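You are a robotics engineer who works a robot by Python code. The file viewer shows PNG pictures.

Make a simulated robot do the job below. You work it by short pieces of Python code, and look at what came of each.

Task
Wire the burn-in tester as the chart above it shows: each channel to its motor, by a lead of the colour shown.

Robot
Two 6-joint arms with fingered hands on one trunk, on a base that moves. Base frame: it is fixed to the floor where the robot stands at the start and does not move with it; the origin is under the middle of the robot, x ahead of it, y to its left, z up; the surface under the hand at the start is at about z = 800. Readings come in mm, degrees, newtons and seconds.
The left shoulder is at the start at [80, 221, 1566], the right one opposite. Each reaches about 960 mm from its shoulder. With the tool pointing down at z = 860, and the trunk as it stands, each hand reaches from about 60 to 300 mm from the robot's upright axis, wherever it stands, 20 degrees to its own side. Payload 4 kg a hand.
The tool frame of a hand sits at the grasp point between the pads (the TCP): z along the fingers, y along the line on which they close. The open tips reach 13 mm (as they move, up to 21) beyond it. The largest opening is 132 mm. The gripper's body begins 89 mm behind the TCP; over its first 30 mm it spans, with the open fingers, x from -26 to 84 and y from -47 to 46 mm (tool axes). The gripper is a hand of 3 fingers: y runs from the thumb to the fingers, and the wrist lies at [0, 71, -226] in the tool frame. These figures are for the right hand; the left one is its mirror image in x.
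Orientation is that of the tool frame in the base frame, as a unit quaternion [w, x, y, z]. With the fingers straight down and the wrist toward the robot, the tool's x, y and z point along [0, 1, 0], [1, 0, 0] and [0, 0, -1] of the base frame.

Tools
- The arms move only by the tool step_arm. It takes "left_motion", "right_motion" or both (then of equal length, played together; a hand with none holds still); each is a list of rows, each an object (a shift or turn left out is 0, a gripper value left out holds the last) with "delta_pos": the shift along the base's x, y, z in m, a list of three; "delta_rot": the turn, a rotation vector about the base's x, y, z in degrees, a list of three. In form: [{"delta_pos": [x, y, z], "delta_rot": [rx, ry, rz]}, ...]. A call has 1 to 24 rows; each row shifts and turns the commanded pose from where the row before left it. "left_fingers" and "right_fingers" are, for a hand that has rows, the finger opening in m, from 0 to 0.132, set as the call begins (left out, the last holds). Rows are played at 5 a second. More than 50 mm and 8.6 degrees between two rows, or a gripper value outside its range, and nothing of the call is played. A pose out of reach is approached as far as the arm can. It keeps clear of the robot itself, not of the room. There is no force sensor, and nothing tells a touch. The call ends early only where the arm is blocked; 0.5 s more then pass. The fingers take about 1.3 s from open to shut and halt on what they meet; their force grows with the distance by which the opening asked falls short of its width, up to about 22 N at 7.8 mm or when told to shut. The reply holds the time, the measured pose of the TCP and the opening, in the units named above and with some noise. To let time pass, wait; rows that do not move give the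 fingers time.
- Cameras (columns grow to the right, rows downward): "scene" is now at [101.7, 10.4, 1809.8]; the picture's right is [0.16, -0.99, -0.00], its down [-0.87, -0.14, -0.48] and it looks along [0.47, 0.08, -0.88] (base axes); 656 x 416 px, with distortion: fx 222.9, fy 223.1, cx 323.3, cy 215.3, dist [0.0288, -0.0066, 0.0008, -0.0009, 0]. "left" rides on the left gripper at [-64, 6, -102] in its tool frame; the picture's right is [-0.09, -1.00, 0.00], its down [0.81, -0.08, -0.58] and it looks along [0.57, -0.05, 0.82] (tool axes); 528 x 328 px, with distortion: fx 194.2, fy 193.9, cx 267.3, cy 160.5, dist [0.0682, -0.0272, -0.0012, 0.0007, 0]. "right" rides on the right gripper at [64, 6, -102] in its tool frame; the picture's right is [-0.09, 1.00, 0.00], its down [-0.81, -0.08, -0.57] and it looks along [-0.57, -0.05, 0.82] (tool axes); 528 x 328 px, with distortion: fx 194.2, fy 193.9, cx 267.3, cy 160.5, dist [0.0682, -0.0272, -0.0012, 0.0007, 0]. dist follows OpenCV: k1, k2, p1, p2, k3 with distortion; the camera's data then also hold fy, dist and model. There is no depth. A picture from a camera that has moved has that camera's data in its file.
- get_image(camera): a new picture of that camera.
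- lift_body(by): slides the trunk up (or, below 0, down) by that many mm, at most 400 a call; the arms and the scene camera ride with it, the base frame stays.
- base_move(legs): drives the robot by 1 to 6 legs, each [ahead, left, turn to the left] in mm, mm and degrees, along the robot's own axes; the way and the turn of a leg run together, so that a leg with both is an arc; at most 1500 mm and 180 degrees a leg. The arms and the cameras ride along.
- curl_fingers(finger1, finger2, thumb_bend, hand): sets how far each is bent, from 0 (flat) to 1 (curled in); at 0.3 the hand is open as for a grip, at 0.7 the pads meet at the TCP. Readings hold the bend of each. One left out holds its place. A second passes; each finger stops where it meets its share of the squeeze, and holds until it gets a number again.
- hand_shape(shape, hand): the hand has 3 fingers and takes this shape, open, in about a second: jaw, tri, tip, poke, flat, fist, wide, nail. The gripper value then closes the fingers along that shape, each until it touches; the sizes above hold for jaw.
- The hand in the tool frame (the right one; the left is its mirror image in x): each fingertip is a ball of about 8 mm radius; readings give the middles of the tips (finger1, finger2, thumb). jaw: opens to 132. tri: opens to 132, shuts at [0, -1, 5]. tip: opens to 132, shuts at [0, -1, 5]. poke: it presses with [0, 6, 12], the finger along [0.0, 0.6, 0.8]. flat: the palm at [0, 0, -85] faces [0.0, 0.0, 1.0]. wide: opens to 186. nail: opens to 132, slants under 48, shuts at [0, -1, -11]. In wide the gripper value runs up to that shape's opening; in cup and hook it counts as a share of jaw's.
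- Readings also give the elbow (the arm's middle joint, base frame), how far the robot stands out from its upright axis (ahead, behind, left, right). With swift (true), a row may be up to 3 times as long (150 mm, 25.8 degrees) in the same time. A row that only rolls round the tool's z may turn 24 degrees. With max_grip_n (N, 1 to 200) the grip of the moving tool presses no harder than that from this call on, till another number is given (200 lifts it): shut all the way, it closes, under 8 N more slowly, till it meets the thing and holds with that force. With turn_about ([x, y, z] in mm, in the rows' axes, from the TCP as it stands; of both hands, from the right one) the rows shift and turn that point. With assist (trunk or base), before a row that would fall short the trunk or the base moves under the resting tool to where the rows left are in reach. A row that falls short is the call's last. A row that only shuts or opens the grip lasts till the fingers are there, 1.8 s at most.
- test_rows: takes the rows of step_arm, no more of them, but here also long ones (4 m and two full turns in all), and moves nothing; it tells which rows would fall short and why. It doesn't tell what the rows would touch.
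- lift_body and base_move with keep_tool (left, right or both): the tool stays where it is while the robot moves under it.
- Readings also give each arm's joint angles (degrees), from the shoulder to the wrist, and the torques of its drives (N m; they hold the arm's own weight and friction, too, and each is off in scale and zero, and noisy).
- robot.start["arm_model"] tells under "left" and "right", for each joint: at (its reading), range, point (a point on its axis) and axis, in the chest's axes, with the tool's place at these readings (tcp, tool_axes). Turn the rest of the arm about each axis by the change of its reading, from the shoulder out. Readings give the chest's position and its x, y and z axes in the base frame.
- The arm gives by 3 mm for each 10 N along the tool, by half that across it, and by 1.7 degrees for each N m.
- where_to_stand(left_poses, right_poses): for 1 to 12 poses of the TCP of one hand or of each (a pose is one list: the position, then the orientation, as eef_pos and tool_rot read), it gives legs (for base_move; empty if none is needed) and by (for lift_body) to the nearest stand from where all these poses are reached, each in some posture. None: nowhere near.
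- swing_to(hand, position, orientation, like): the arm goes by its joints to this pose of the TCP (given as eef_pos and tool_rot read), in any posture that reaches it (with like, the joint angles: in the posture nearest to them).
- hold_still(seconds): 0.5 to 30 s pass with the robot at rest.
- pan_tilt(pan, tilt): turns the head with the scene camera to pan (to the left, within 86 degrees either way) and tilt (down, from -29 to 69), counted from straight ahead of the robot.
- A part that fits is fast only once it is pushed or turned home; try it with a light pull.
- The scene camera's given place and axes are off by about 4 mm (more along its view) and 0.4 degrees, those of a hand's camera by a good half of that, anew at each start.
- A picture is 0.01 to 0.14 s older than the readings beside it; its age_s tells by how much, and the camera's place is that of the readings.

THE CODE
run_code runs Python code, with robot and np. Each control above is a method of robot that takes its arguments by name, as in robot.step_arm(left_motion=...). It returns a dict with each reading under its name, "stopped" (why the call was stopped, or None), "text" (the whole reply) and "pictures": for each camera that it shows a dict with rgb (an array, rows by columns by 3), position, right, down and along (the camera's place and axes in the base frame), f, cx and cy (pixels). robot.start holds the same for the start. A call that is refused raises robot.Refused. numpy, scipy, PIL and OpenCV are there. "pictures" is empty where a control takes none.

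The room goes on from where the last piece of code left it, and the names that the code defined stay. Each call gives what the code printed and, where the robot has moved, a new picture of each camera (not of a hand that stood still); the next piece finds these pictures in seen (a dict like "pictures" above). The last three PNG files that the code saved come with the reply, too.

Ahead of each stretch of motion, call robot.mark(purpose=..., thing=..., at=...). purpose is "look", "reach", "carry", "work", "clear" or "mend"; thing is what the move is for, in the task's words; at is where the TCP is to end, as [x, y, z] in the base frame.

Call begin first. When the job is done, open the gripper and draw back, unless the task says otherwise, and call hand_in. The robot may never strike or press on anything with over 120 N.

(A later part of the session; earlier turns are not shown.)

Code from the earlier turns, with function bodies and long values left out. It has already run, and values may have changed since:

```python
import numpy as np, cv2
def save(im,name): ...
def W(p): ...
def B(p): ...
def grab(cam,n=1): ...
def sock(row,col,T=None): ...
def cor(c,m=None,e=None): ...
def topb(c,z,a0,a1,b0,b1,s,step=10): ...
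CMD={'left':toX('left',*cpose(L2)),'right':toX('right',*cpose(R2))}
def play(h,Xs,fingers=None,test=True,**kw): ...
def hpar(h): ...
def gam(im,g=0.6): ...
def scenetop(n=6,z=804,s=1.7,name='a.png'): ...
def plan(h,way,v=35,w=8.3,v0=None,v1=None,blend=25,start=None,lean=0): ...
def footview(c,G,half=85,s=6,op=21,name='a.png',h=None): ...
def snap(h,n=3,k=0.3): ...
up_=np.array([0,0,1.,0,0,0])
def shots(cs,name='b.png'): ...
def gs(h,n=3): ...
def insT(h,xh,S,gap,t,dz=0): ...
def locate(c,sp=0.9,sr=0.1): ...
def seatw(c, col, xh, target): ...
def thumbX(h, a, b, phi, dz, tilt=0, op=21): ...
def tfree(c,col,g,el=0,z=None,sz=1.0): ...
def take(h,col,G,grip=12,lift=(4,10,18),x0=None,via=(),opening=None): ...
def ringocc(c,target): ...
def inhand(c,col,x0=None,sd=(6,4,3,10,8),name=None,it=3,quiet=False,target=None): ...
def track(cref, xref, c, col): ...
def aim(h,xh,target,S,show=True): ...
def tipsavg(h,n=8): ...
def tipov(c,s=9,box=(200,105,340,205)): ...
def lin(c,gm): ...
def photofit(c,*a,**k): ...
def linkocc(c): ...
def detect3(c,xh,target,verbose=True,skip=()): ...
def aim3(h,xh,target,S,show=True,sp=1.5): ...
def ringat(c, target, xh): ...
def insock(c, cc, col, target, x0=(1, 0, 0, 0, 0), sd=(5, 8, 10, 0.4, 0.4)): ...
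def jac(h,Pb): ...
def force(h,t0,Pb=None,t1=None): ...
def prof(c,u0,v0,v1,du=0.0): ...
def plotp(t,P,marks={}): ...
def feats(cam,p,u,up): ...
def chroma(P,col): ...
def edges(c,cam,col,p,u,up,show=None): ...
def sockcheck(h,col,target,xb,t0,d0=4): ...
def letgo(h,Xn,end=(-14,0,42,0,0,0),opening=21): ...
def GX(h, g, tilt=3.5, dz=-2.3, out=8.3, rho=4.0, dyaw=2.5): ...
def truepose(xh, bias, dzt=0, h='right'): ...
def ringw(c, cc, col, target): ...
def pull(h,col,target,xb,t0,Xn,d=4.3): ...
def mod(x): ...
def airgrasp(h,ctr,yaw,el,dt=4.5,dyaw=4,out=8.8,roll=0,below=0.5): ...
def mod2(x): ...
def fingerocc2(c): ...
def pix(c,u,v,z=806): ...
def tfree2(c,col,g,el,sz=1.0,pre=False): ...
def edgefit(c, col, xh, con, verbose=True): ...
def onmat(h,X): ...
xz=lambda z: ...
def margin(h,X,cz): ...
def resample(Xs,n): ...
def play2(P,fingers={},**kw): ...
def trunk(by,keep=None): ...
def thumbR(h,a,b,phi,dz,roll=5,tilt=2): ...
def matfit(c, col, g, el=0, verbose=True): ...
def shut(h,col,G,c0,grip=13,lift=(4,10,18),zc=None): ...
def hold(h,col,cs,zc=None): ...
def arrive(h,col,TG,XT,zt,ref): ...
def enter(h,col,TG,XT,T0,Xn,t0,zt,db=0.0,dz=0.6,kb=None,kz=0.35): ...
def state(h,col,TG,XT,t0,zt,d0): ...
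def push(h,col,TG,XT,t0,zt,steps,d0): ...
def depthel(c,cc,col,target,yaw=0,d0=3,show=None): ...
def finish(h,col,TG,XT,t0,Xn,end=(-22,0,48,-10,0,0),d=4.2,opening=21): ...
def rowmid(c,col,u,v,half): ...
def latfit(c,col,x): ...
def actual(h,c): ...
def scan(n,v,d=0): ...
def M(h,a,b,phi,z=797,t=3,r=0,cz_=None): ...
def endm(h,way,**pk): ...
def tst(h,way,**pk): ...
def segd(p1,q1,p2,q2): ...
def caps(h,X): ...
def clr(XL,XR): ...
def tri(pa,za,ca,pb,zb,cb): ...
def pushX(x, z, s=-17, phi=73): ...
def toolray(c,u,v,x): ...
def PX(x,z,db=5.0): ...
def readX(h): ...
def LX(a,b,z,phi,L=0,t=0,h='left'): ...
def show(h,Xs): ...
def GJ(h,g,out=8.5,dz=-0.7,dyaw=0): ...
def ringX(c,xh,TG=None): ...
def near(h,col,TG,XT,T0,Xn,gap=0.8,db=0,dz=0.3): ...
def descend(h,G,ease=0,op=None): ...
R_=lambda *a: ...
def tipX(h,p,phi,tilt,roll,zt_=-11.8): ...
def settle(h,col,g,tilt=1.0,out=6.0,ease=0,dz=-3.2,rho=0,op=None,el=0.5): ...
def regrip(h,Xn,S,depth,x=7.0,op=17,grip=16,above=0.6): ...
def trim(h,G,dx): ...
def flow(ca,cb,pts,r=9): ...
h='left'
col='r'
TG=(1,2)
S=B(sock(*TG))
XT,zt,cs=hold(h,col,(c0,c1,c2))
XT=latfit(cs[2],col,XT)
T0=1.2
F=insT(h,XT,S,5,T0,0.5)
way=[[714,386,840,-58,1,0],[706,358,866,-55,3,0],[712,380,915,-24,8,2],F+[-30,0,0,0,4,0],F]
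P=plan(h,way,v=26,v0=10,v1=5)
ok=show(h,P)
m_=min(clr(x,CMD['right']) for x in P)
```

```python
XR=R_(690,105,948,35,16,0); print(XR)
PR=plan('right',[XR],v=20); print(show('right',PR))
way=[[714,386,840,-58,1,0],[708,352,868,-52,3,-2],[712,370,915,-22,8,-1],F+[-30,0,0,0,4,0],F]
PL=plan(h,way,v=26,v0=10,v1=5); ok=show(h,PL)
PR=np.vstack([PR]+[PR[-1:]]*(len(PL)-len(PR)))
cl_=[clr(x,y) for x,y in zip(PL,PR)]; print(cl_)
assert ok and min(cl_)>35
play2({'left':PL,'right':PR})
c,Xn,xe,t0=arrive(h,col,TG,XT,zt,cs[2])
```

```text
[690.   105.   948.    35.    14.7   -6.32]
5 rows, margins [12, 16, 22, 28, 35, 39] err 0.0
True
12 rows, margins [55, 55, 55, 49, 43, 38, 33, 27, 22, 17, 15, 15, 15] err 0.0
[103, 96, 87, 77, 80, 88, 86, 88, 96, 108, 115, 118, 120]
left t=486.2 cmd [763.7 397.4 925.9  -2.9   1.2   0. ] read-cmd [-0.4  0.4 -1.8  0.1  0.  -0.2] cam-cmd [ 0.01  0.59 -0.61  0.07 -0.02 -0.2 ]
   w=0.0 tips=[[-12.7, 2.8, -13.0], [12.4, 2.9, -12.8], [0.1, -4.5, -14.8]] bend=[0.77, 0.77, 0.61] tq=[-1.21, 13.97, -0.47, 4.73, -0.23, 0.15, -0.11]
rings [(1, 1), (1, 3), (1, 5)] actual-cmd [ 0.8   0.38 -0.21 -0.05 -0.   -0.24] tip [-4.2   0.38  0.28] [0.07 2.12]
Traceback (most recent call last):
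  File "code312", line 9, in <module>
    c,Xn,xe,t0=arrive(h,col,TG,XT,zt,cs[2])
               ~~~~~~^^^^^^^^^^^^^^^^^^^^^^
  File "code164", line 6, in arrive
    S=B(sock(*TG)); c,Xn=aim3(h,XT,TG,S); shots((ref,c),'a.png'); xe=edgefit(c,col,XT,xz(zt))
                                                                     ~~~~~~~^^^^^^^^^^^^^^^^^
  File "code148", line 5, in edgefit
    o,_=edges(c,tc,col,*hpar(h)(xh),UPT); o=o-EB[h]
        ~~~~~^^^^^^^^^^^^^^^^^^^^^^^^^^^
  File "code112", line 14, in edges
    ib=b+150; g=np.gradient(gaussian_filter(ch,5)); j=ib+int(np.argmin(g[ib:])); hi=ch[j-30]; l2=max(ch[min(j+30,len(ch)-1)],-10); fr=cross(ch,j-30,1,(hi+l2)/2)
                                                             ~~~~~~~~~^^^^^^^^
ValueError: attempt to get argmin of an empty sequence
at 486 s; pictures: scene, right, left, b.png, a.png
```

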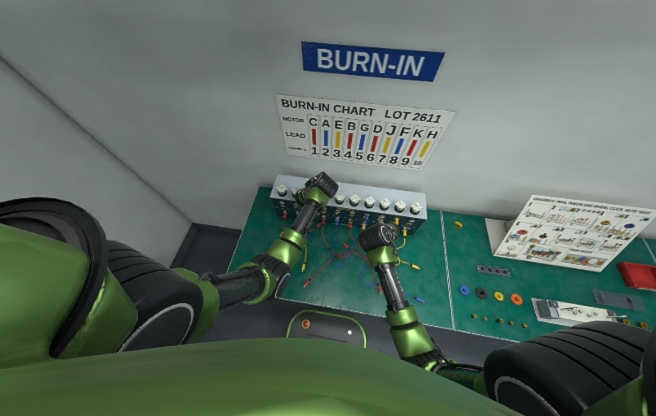

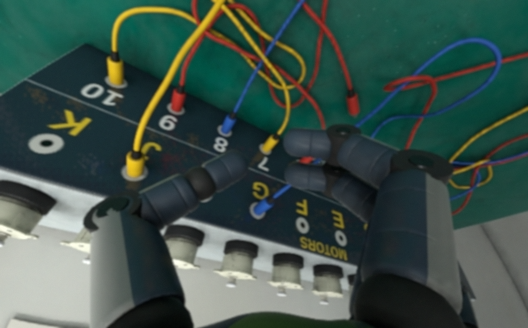

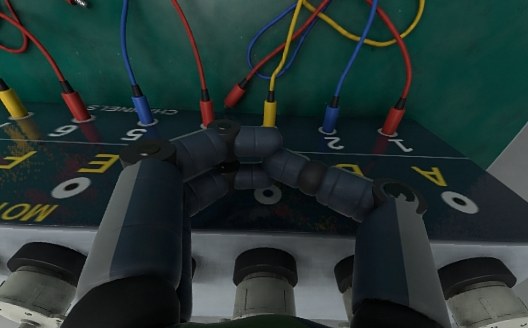

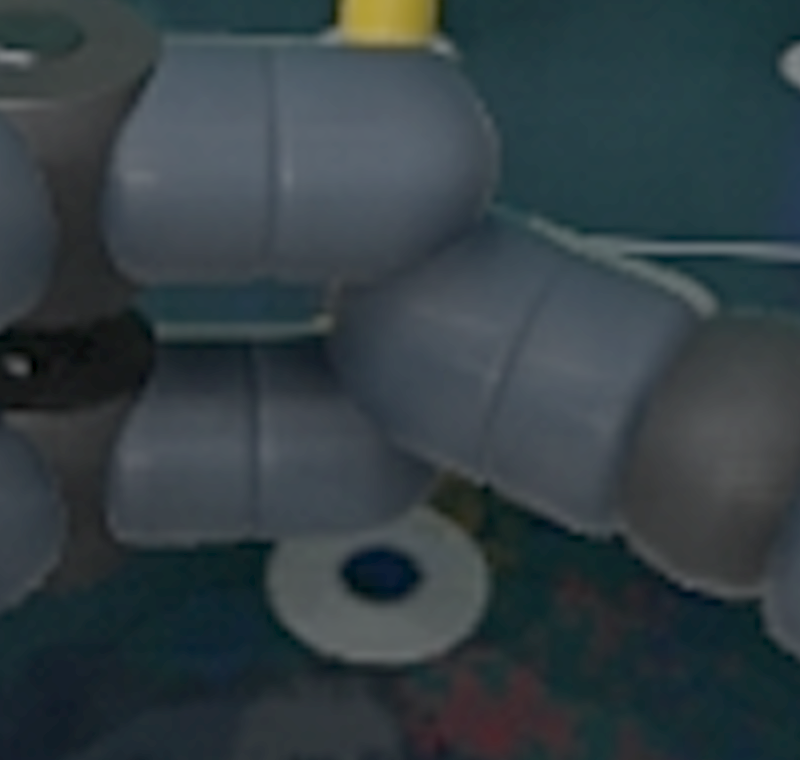

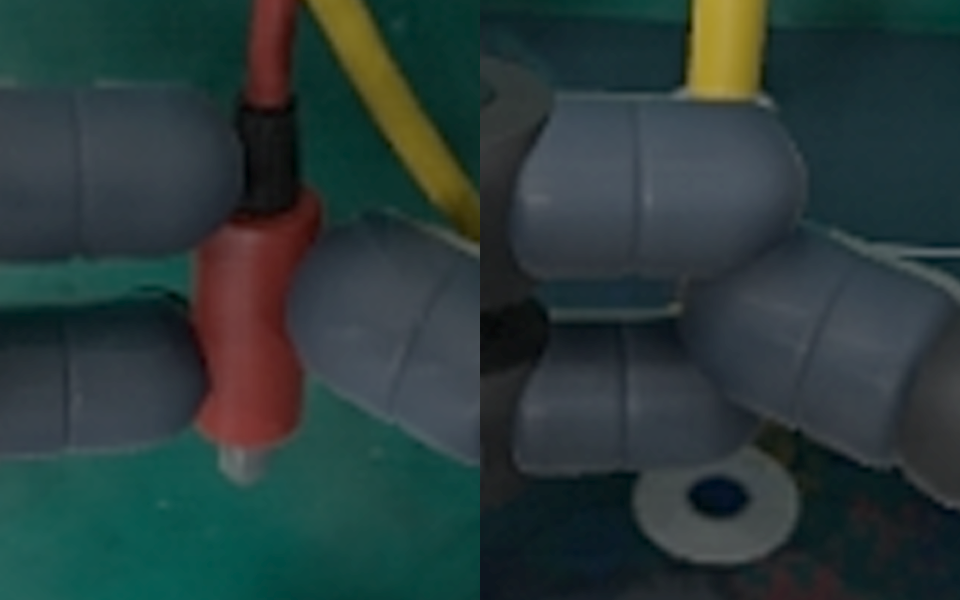

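```python
cl=gs(h,8); cr=gs('right',8); cs_=grab('scene',10)
save(gam(topb(cor(cl),803,640,810,280,580,4.5,step=20),0.7),'a.png')
save(gam(topb(cor(cr),803,560,800,100,420,4,step=20),0.75),'b.png')
save(gam(topb(cor(cs_),803,480,820,100,600,3,step=20),0.75),'c.png')
```

```text
left t=486.2 cmd [763.7 397.4 925.9  -2.9   1.2   0. ] read-cmd [-0.4  0.4 -1.8  0.1  0.  -0.2] cam-cmd [ 0.01  0.59 -0.61  0.07 -0.02 -0.2 ]
   w=0.0 tips=[[-12.7, 2.8, -13.0], [12.4, 2.9, -12.8], [0.1, -4.5, -14.8]] bend=[0.77, 0.77, 0.61] tq=[-1.21, 13.97, -0.47, 4.73, -0.23, 0.15, -0.11]
right t=486.2 cmd [690.  105.  948.   35.   14.7  -6.3] read-cmd [ 0.9 -2.   0.9 -0.5 -0.2 -0. ] cam-cmd [-0.26 -1.06  0.5  -0.41 -0.19 -0.19]
   w=21.7 tips=[[11.6, 18.8, -11.0], [-11.7, 18.1, -11.0], [-0.2, -18.9, -11.3]] bend=[0.69, 0.7, 0.48] tq=[-0.62, 6.4, -1.05, 6.98, -0.52, 0.31, 0.09]
at 486 s; pictures: a.png, b.png, c.png
```

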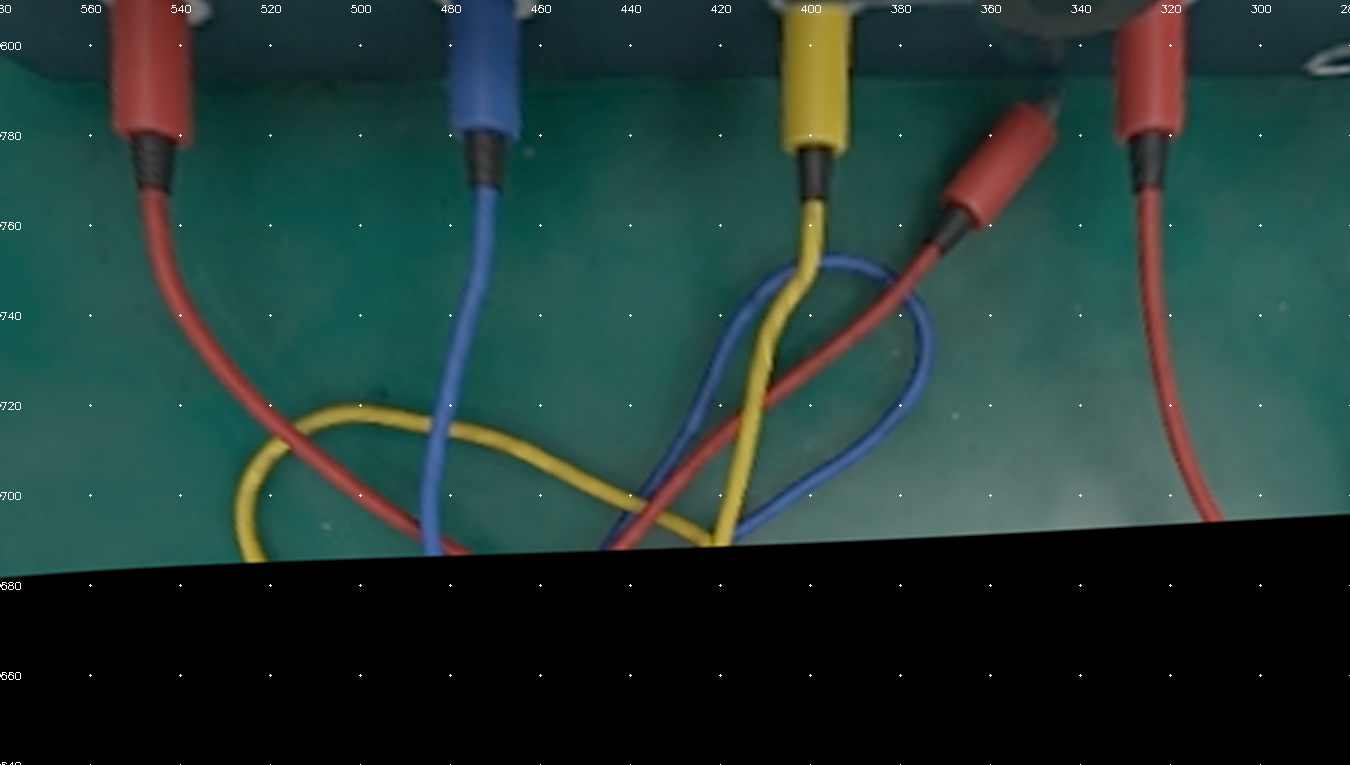

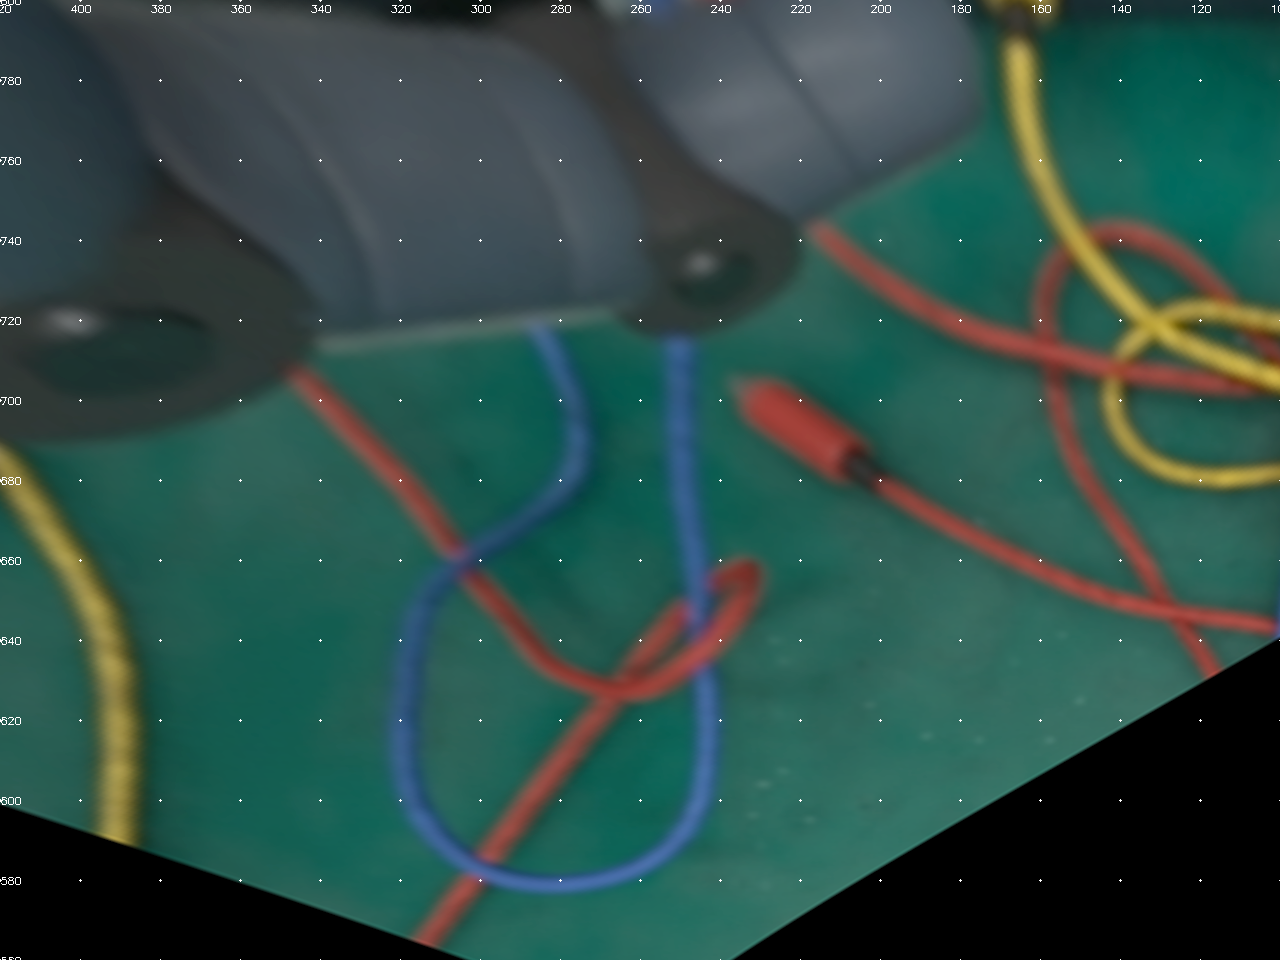

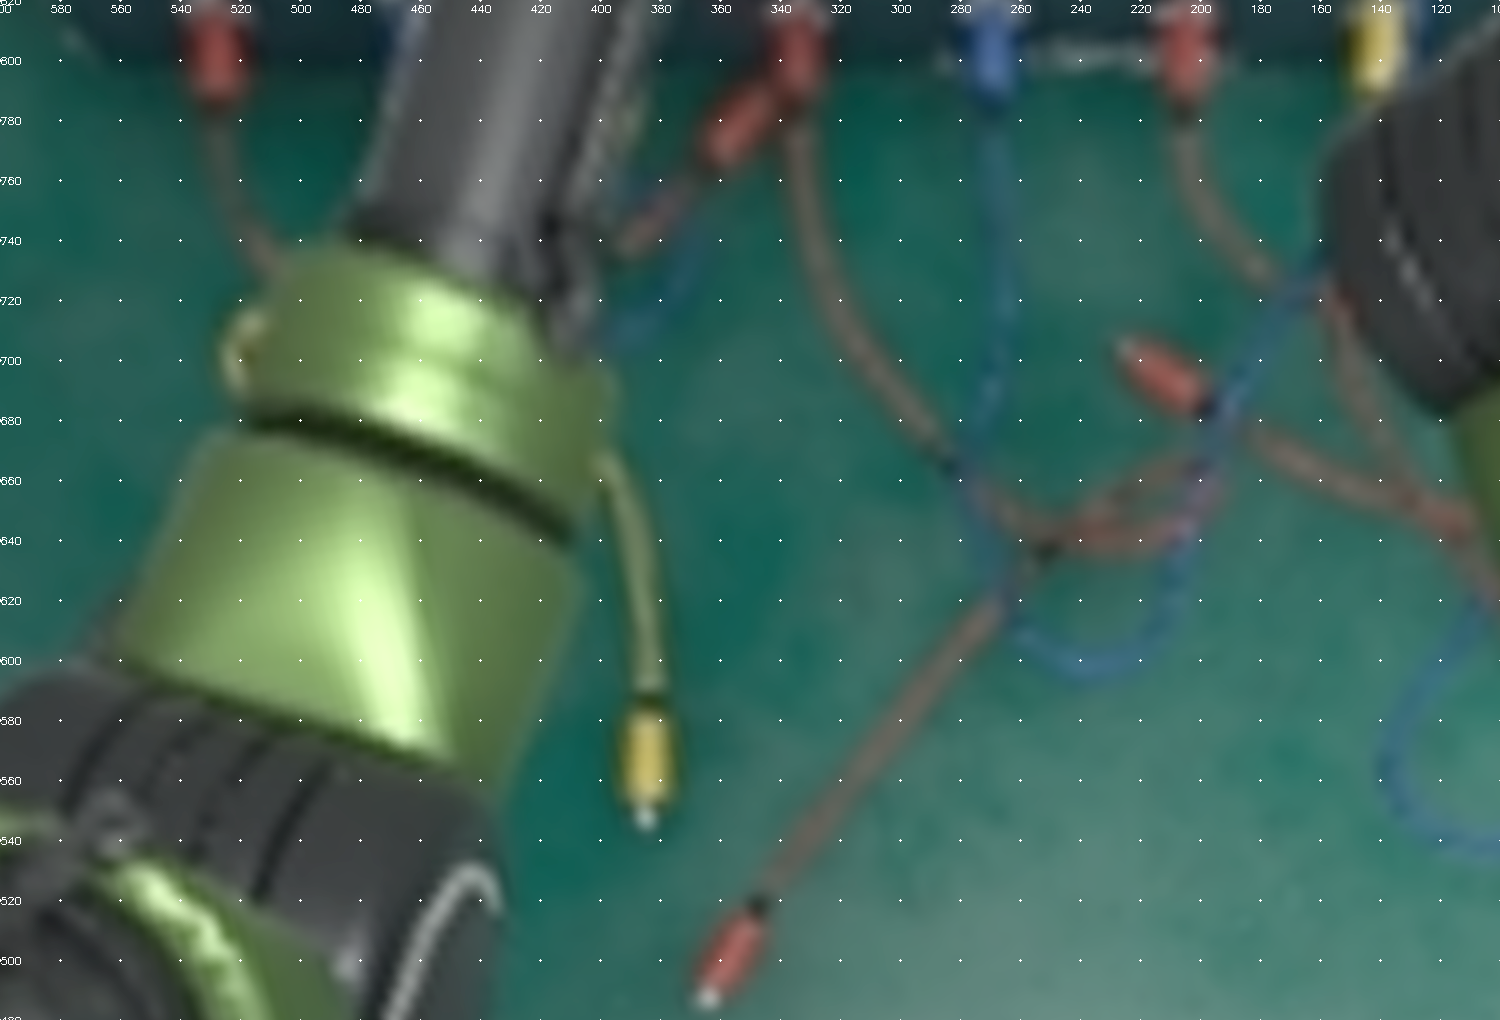

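```python
H=LX(650,462,890,-5,4,0); print(H)
P=plan(h,[[730,405,922,-3,4,0],H],v=30); ok=show(h,P)
assert ok
robot.mark(purpose='mend',thing='red lead of channel 1: reach its cord to draw the fallen plug out',at=W(H[:3]).round().tolist())
play(h,P,fingers=21,max_grip_n=200)
cl2=snap(h,8); save(gam(topb(cor(cl2),803,520,760,330,620,5,step=20),0.7),'a.png')
```

```text
[650.   462.   890.    -5.     3.99   0.33]
6 rows, margins [15, 15, 16, 18, 20, 22, 23] err 0.0
left t=488.0 cmd [650.  462.  890.   -5.    4.    0.3] read-cmd [-0.8  1.2 -0.8  0.1 -0.5 -0.3] cam-cmd [-1.31  0.95  0.36  0.18 -0.45 -0.19]
   w=20.3 tips=[[-11.5, 18.3, -10.7], [12.4, 17.9, -10.8], [-0.1, -19.0, -12.1]] bend=[0.7, 0.7, 0.48] tq=[-1.13, 5.29, 0.1, 5.39, -0.25, 0.28, -0.14]
at 488 s; pictures: scene, left, a.png
```

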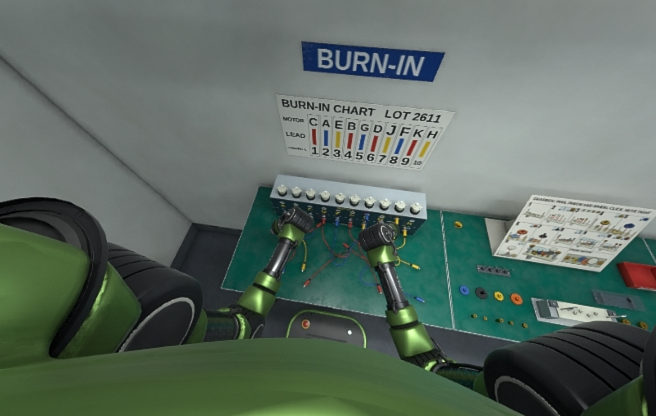

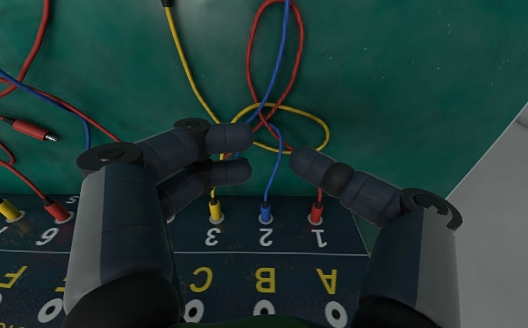

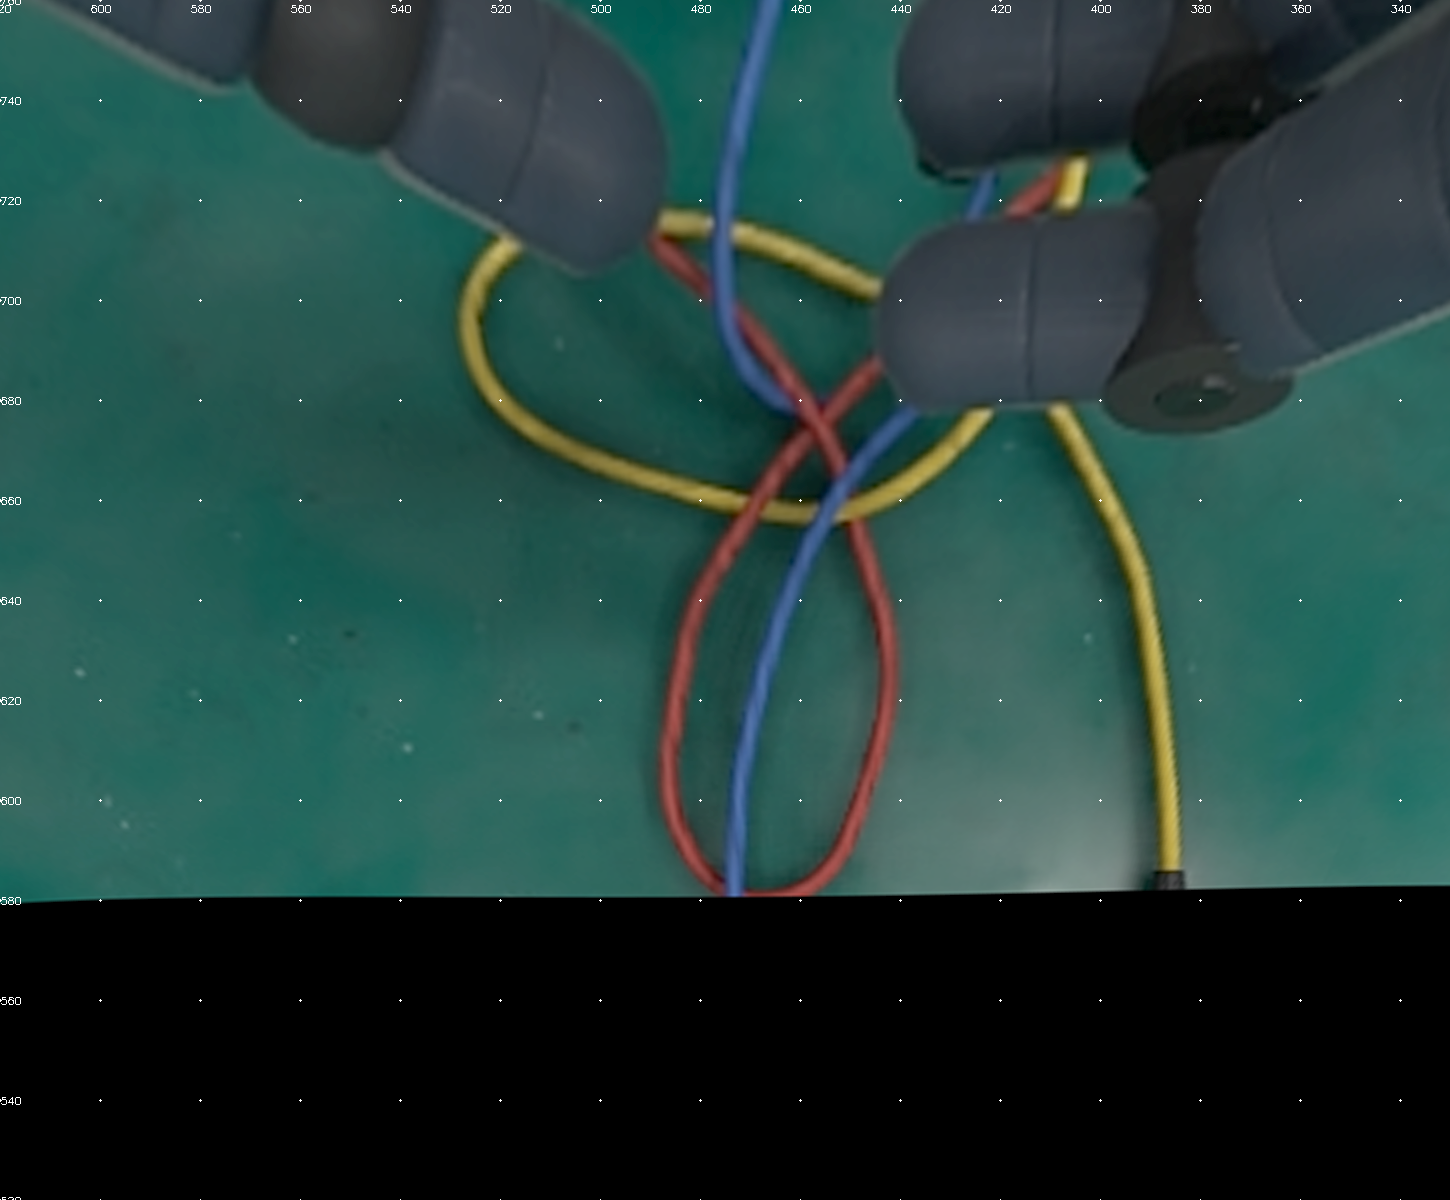

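```python
cs_=scenetop(n=8)
h='left'; col='b'; TG=(1,0); S=B(sock(*TG)); print(S)
G=GX(h,[548,474,180],tilt=1,rho=0,dyaw=3,out=5.5,dz=-3.2); print(G)
H=G+up_*26
P=plan(h,[LX(600,472,868,90,6,0),H],v=30,v1=8); print(show(h,P))
```

```text
[793.04 521.76 934.55]
[553.34 474.32 793.81 177.     1.     0.  ]
22 rows, margins [22, 17, 13, 8, 5, 1, 0, 0, 0, 0, 0, 0, 0, 0, 0, 0, 0, 2, 5, 8, 12, 16, 21] err 53.9
False
at 488 s; pictures: a.png
```

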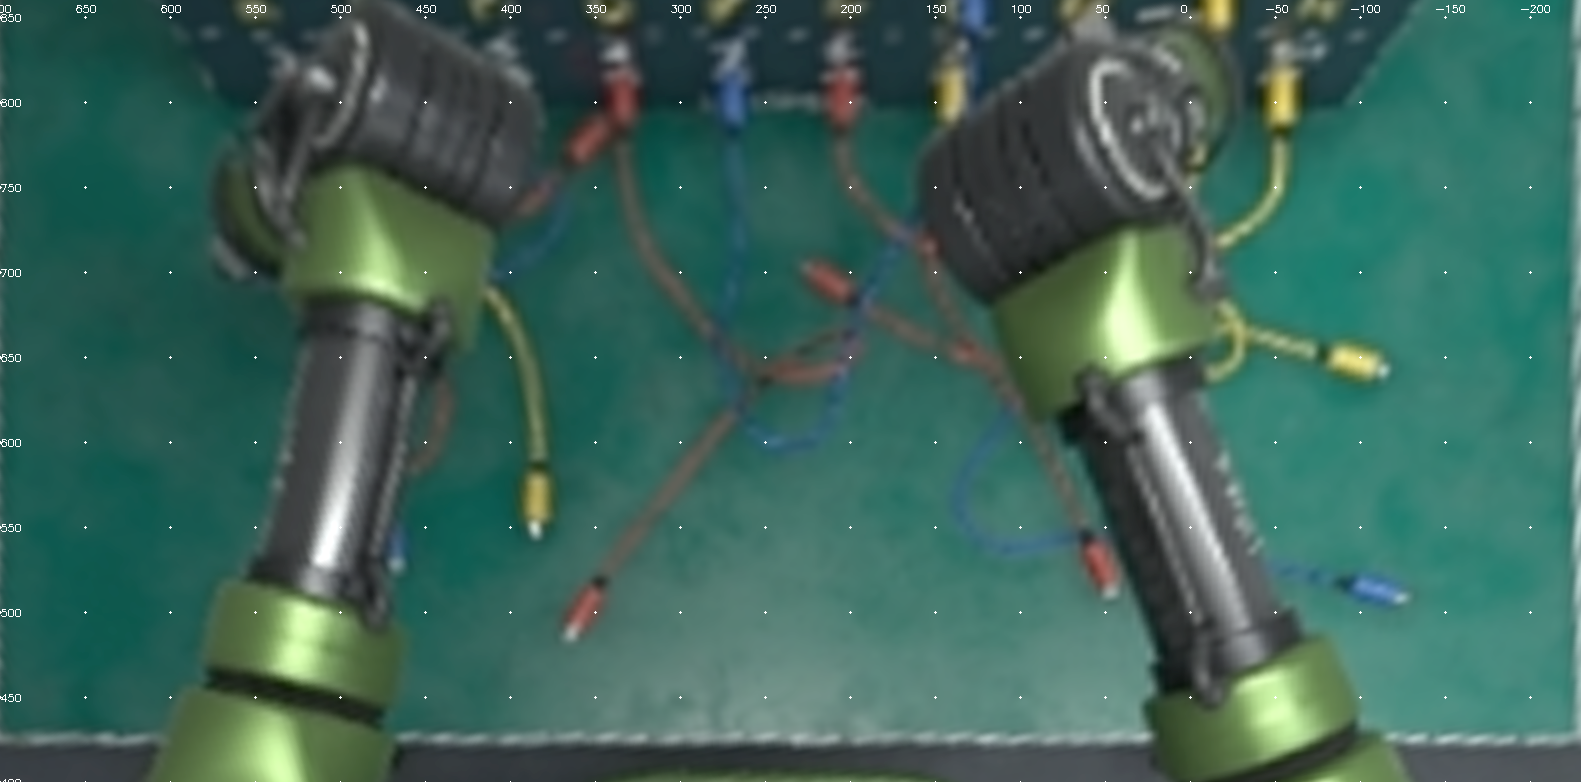

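```python
G=GX(h,[542,473,184],tilt=1,rho=0,dyaw=3,out=5.5,dz=-3.2); H=G+up_*24
for L in (16,22):
    P=plan(h,[LX(622,468,870,50,L,0),LX(585,472,848,115,L-2,0),H],v=30,v1=8); print(show(h,P))
```

```text
23 rows, margins [22, 19, 16, 14, 12, 10, 8, 6, 4, 2, 1, 0, 1, 2, 3, 5, 7, 8, 10, 12, 14, 17, 20, 23] err 0.0
False
24 rows, margins [22, 20, 18, 16, 15, 14, 13, 12, 10, 8, 6, 6, 6, 6, 8, 10, 11, 12, 13, 14, 15, 17, 19, 21, 23] err 0.0
True
at 488 s; pictures: none, as the robot has not moved
```

```python
robot.mark(purpose='reach',thing='free plug of the blue lead in channel 2',at=W(G[:3]).round().tolist())
play(h,P,fingers=21)
c=snap(h,5); g,im=matfit(c,col,[542,473,184],-2); save(im,'b.png'); footview(c,GX(h,g,tilt=1,rho=0,dyaw=3,out=5.5,dz=-3.2),70,7,op=21);
```

```text
left t=493.4 cmd [547.3 473.7 817.8 181.    1.    0. ] read-cmd [-0.6 -0.7 -0.6 -0.1  0.2 -0. ] cam-cmd [-0.03 -0.55  0.7  -0.1   0.25 -0.14]
   w=20.3 tips=[[-11.5, 18.3, -10.7], [12.4, 17.9, -10.8], [-0.1, -19.0, -12.1]] bend=[0.7, 0.7, 0.48] tq=[-1.45, 1.43, 0.14, 4.35, 0.75, 0.02, -0.02]
on mat [541.2  470.55 183.58  -0.39   0.37] z 805.9 rms 5.8
matfit [540.6  470.51 183.58 806.09  -2.72] [ 0.18 -0.58  0.03]
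at 493 s; pictures: scene, left, b.png, a.png
```

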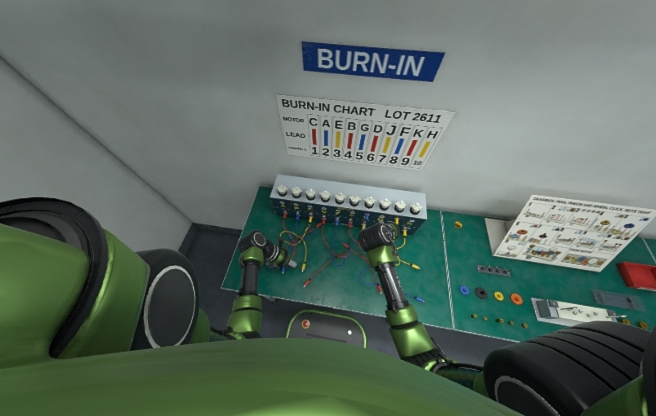

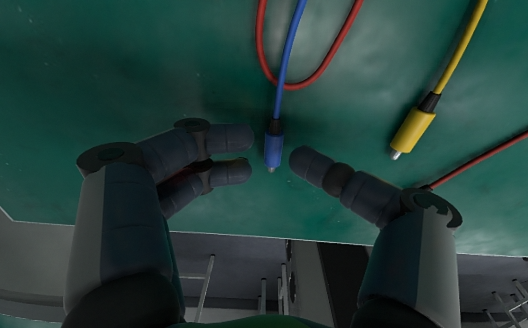

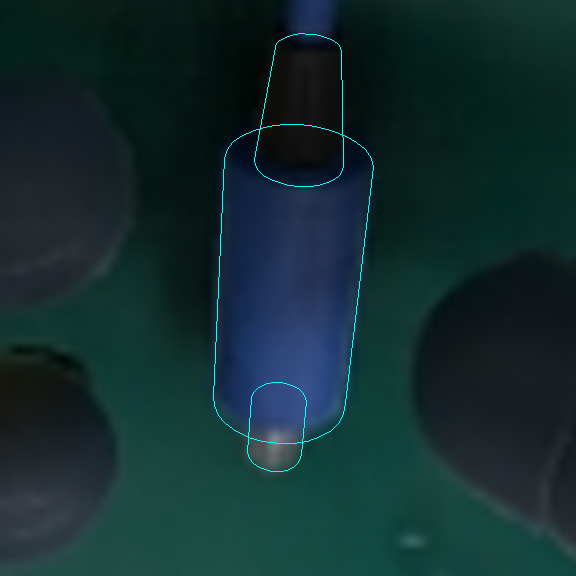

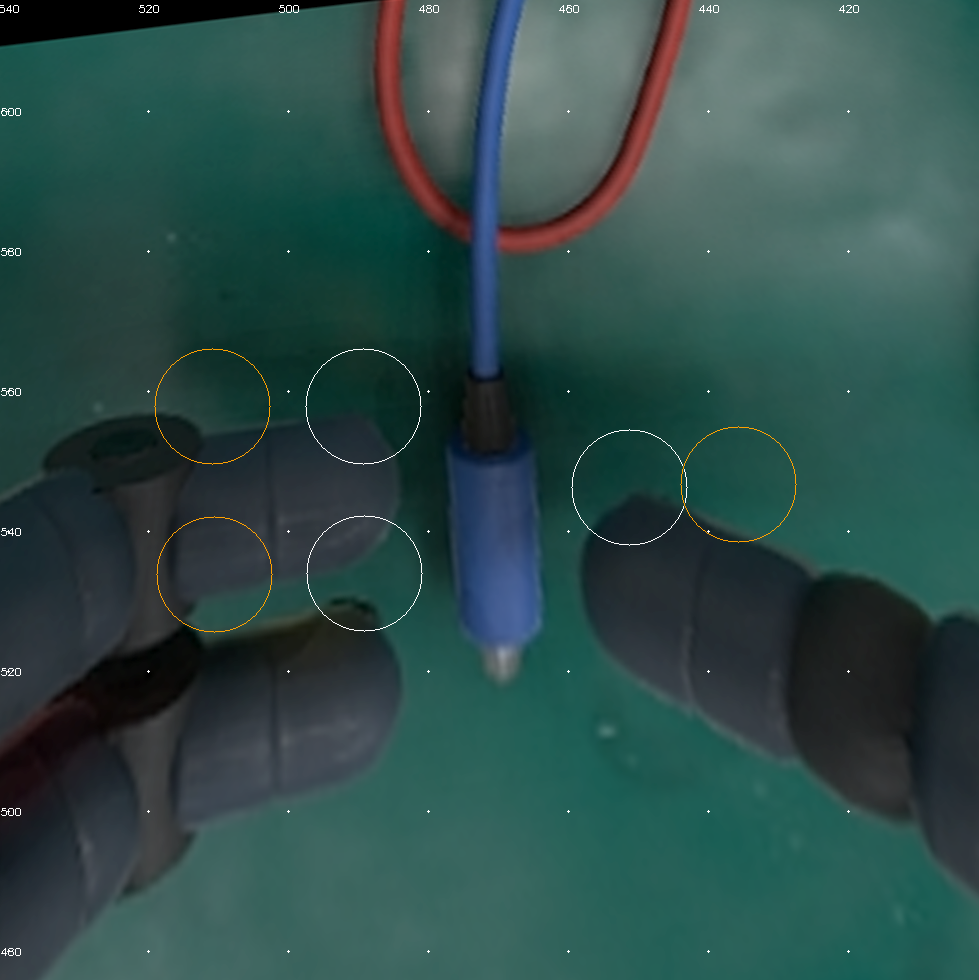

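```python
G,c0=settle(h,col,g,tilt=1,out=5.9,el=-1)
```

```text
left t=494.4 cmd [546.3 471.2 801.8 180.6   1.    0. ] read-cmd [ 0.1  0.1 -1.   0.3  0.2 -0.2] cam-cmd [-0.48 -0.77 -0.87  0.31  0.2  -0.21]
   w=20.3 tips=[[-11.5, 18.3, -10.7], [12.4, 17.9, -10.8], [-0.1, -19.0, -12.1]] bend=[0.7, 0.7, 0.48] tq=[-0.61, 2.81, -0.26, 4.17, 0.86, 0.11, -0.12]
on mat [540.77 469.79 183.35  -0.7    0.12] z 805.7 rms 5.9
matfit [540.15 469.76 183.35 805.88  -1.74] [ 0.22 -0.7   0.04]
left t=495.2 cmd [545.9 470.4 793.8 180.3   1.    0. ] read-cmd [ 0.2 -0.   4.1 -0.  -0.5  0.5] cam-cmd [ 0.71 -0.99  4.01 -0.08 -0.48  0.39]
   w=21.2 tips=[[-11.5, 18.3, -10.7], [12.4, 17.9, -10.8], [-0.7, -18.7, -13.0]] bend=[0.7, 0.7, 0.48] tq=[-0.28, 1.49, -0.23, 1.94, -0.06, 0.51, -0.12]
inhand [ 5.31  0.15 -8.2  -3.57  2.06] rms 6.0
edgefit [ 6.1   0.15 -7.97 -3.57  2.56] tip z -7.1 [ 0.3  -0.95  0.05  0.01]
at [546.58 469.4  798.53 180.27   0.52   0.39]
at 495 s; pictures: scene, left, b.png
```

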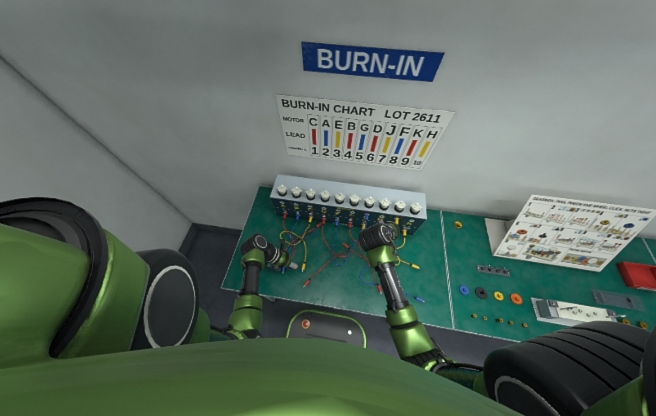

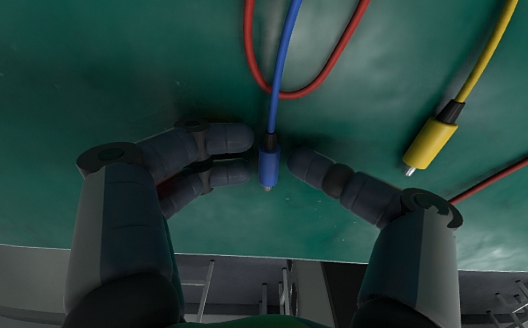

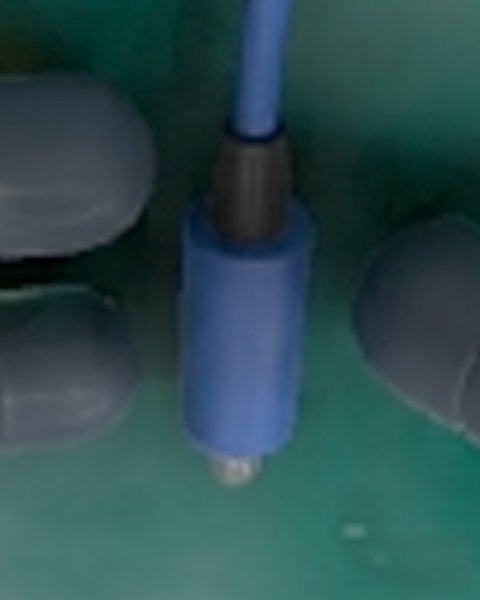

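```python
XT,zt,cs=shut(h,col,G,c0); XT=latfit(cs[2],col,XT); print(XT,zt)
```

```text
left t=496.0 cmd [545.9 470.4 793.8 180.3   1.    0. ] read-cmd [ 0.7  0.   4.5 -0.  -0.5  0.3] cam-cmd [ 1.24 -0.83  4.43 -0.06 -0.55  0.31]
   w=7.7 tips=[[-12.3, 10.0, -10.6], [11.5, 10.9, -9.8], [0.1, -13.0, -13.0]] bend=[0.73, 0.73, 0.54] tq=[-0.45, 0.4, 0.17, 1.16, -0.02, 0.17, -0.01]
left t=497.1 cmd [545.9 470.4 811.8 180.3   1.    0. ] read-cmd [-0.5  0.6 -0.8  0.1 -0.2  0.4] cam-cmd [ 0.09 -0.45 -0.18  0.01 -0.29  0.33]
   w=9.8 tips=[[-12.4, 9.9, -12.2], [11.9, 9.5, -12.2], [0.2, -12.3, -13.5]] bend=[0.74, 0.74, 0.54] tq=[-1.1, 1.6, -0.36, 4.47, 0.89, -0.11, -0.04]
height read 798.9
inhand [ 5.58 -1.11 -7.69 -5.97  0.44] rms 6.5
inhand [ 6.46 -1.28 -8.14 -6.14 -0.12] rms 6.1
edgefit [ 6.42 -1.11 -7.28 -5.97  1.18] tip z -6.9 [ 0.31 -0.96  0.05  0.02]
edgefit [ 7.4  -1.28 -7.72 -6.14  0.02] tip z -7.7 [ 0.28 -0.93  0.07 -0.01]
latfit [ 7.4  -2.61 -7.72 -8.13  0.02] widths 9.3 22.7
[ 7.4  -2.61 -7.72 -8.13  0.02] -7.71486400191617
at 497 s; pictures: scene, left, b.png
```

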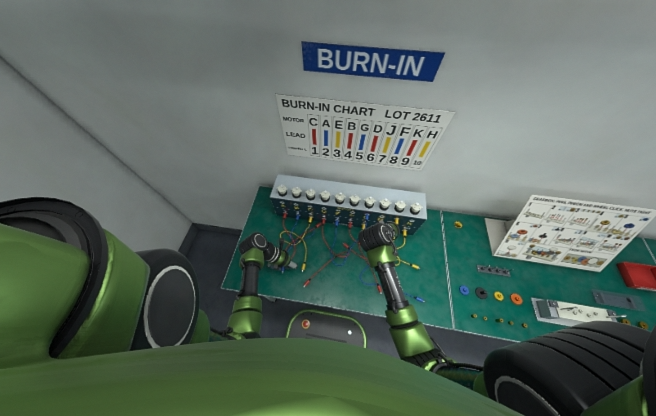

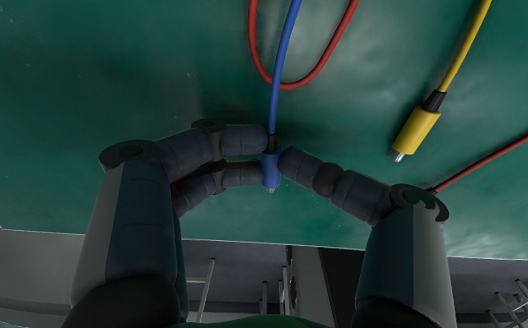

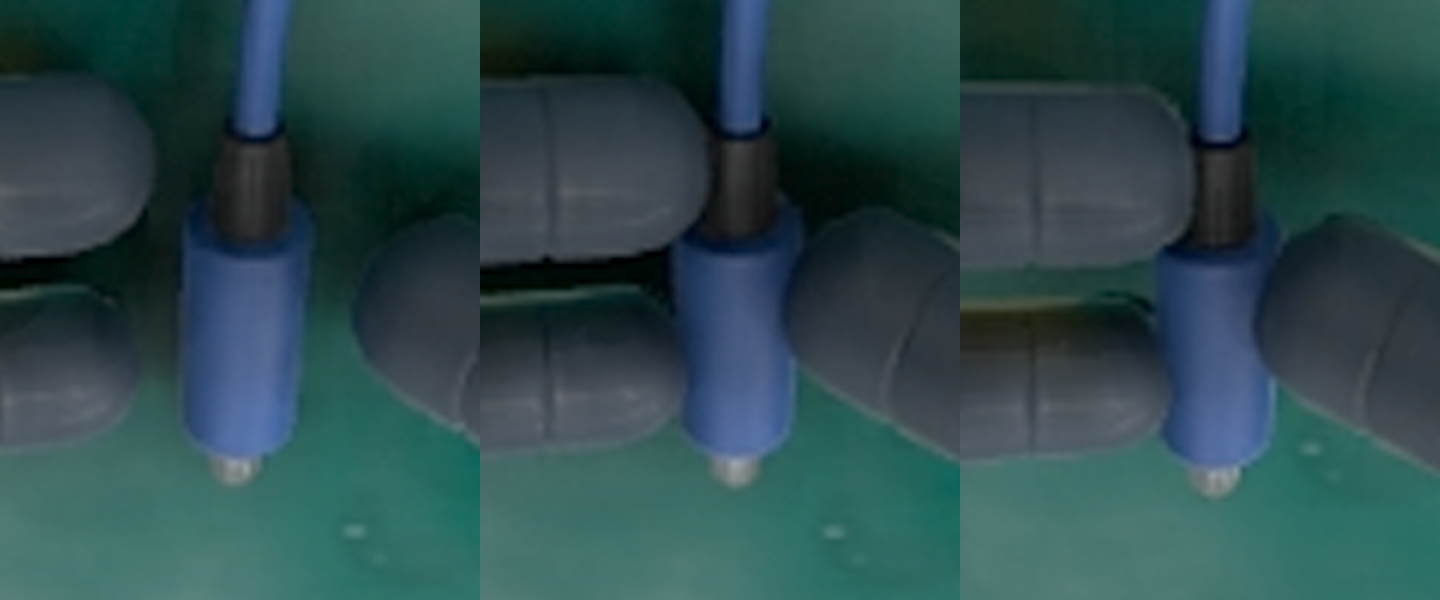

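```python
zt=-8.6; XT=edgefit(cs[2],col,np.r_[6.8,-1.3,-8.6,-6,0],xz(zt)); XT[1]=-1.3; XT[3]=-6
T0=2.0; F=insT(h,XT,S,5,T0,0.5); print(XT,F)
for L in (18,22):
    way=[LX(580,492,845,135,L-4,0),LX(635,532,880,70,L,0),F+[-45,4,-3,18,8,4],F]
    P=plan(h,way,v=28,v0=10,v1=5); ok=show(h,P); print(ok,[int(np.linalg.norm(x[:3]-[690,420,800])) for x in P])
```

```text
edgefit [ 6.78 -1.3  -8.5  -6.    0.85] tip z -8.2 [ 0.26 -0.87  0.07 -0.01]
[ 6.78 -1.3  -8.5  -6.    0.85] [760.97 521.08 925.91  -5.89   2.     0.  ]
25 rows, margins [24, 21, 18, 16, 13, 11, 8, 5, 3, 1, 0, 0, 1, 3, 4, 5, 5, 6, 8, 10, 13, 17, 21, 24, 25, 26] err 0.0
False [153, 149, 146, 143, 141, 140, 138, 137, 137, 137, 138, 140, 142, 145, 146, 146, 147, 148, 150, 153, 157, 161, 166, 170, 174, 176]
25 rows, margins [24, 22, 20, 18, 16, 14, 12, 9, 6, 4, 3, 3, 5, 6, 8, 8, 7, 8, 9, 11, 14, 17, 21, 24, 25, 26] err 0.0
True [153, 149, 146, 143, 141, 140, 138, 137, 137, 137, 138, 140, 142, 145, 146, 146, 147, 148, 150, 153, 157, 161, 166, 170, 174, 176]
at 497 s; pictures: none, as the robot has not moved
```

```python
way=[LX(582,492,843,135,20,0),LX(638,530,876,70,24,0),F+[-45,4,-3,18,8,4],F]
P=plan(h,way,v=28,v0=10,v1=5); assert show(h,P)
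robot.mark(purpose='carry',thing='blue lead from channel 2 to motor A',at=W(F[:3]).round().tolist())
play(h,P)
c,Xn,xe,t0=arrive(h,col,TG,XT,zt,cs[2])
```

```text
25 rows, margins [24, 22, 20, 19, 17, 16, 14, 12, 9, 7, 6, 6, 7, 9, 10, 10, 9, 9, 10, 12, 14, 17, 21, 24, 25, 26] err 0.0
left t=503.3 cmd [761.  521.1 925.9  -5.9   2.    0. ] read-cmd [-0.7 -0.9 -0.5 -0.1 -0.   0.1] cam-cmd [ 1.12  0.6   0.15 -0.24 -0.04  0.1 ]
   w=9.7 tips=[[-12.4, 9.9, -12.2], [11.9, 9.5, -12.2], [0.2, -12.3, -13.5]] bend=[0.74, 0.74, 0.54] tq=[-0.34, 10.5, 0.11, 5.11, -0.2, 0.27, -0.12]
rings [(1, 1), (1, 3)] actual-cmd [ 0.8   0.11  0.28 -0.24 -0.04  0.09] tip [-4.19 -0.03  0.76] [-0.13  1.11]
edgefit [ 6.5  -1.3  -8.56 -6.    0.33] tip z -8.4 [ 0.04 -0.15  0.01 -0.  ]
at 503 s; pictures: scene, left, b.png, a.png
```

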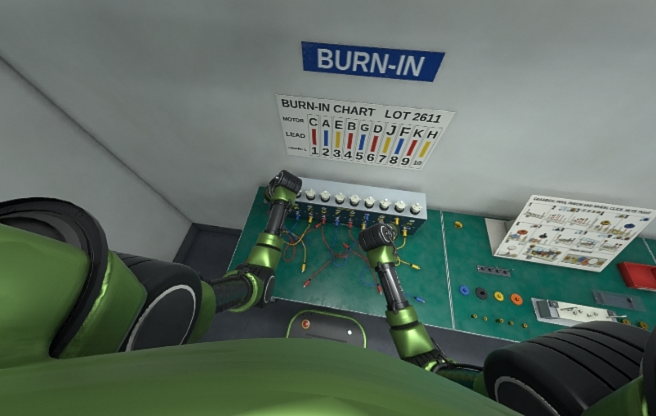

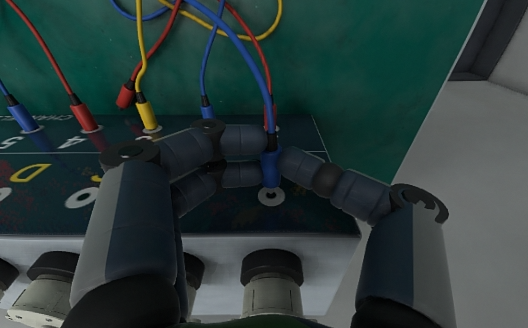

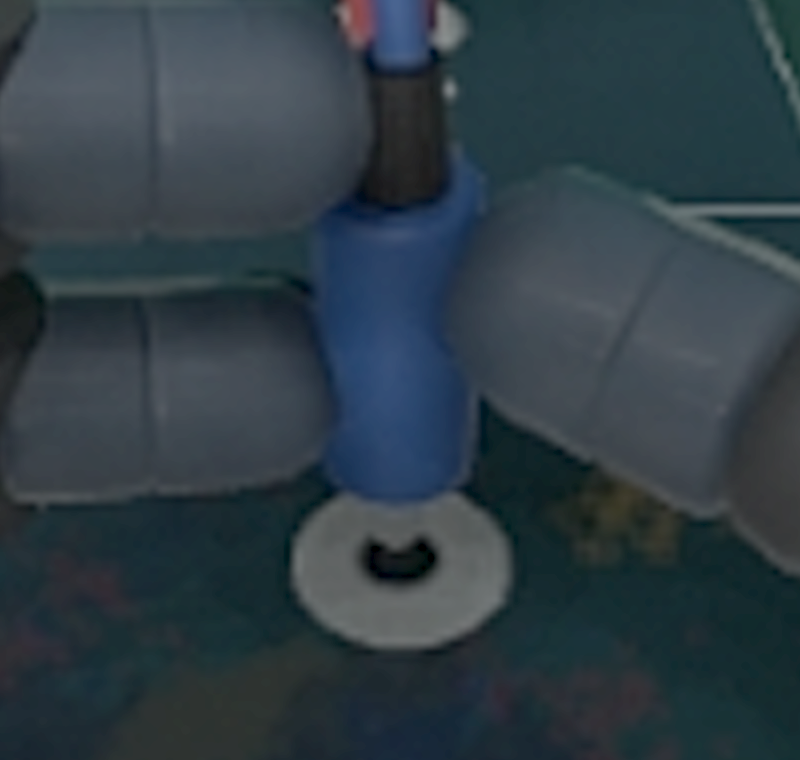

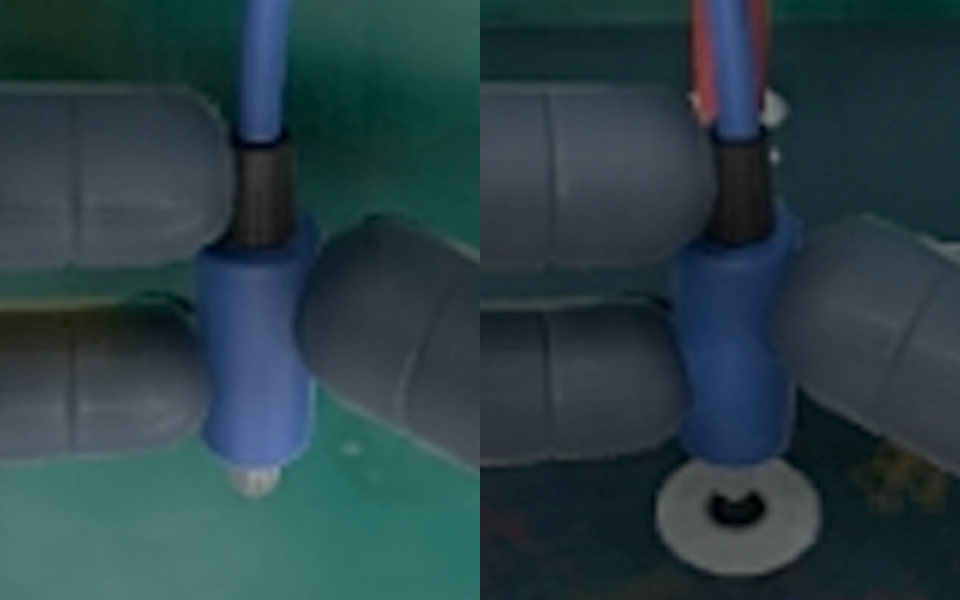

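```python
XT[0]=6.5; XT[2]=-8.55; XT[4]=0.4
c,Xn=near(h,col,TG,XT,T0,Xn,gap=1,db=0,dz=0.7)
```

```text
left t=504.5 cmd [765.2 521.1 925.9  -5.9   2.    0. ] read-cmd [-1.5  0.6 -0.9 -0.2  0.1  0. ] cam-cmd [-0.03  0.07 -0.09 -0.2   0.02  0.06]
   w=9.7 tips=[[-12.4, 9.9, -12.2], [11.9, 9.5, -12.2], [0.2, -12.3, -13.5]] bend=[0.74, 0.74, 0.54] tq=[-1.27, 11.94, -0.54, 5.66, -0.31, 0.1, -0.12]
rings [(1, 1), (1, 3)] actual-cmd [ 0.38  0.32 -0.22 -0.18  0.02  0.05] tip [-0.62  0.23  0.5 ] [-0.07  1.61]
at 504 s; pictures: scene, left, b.png
```

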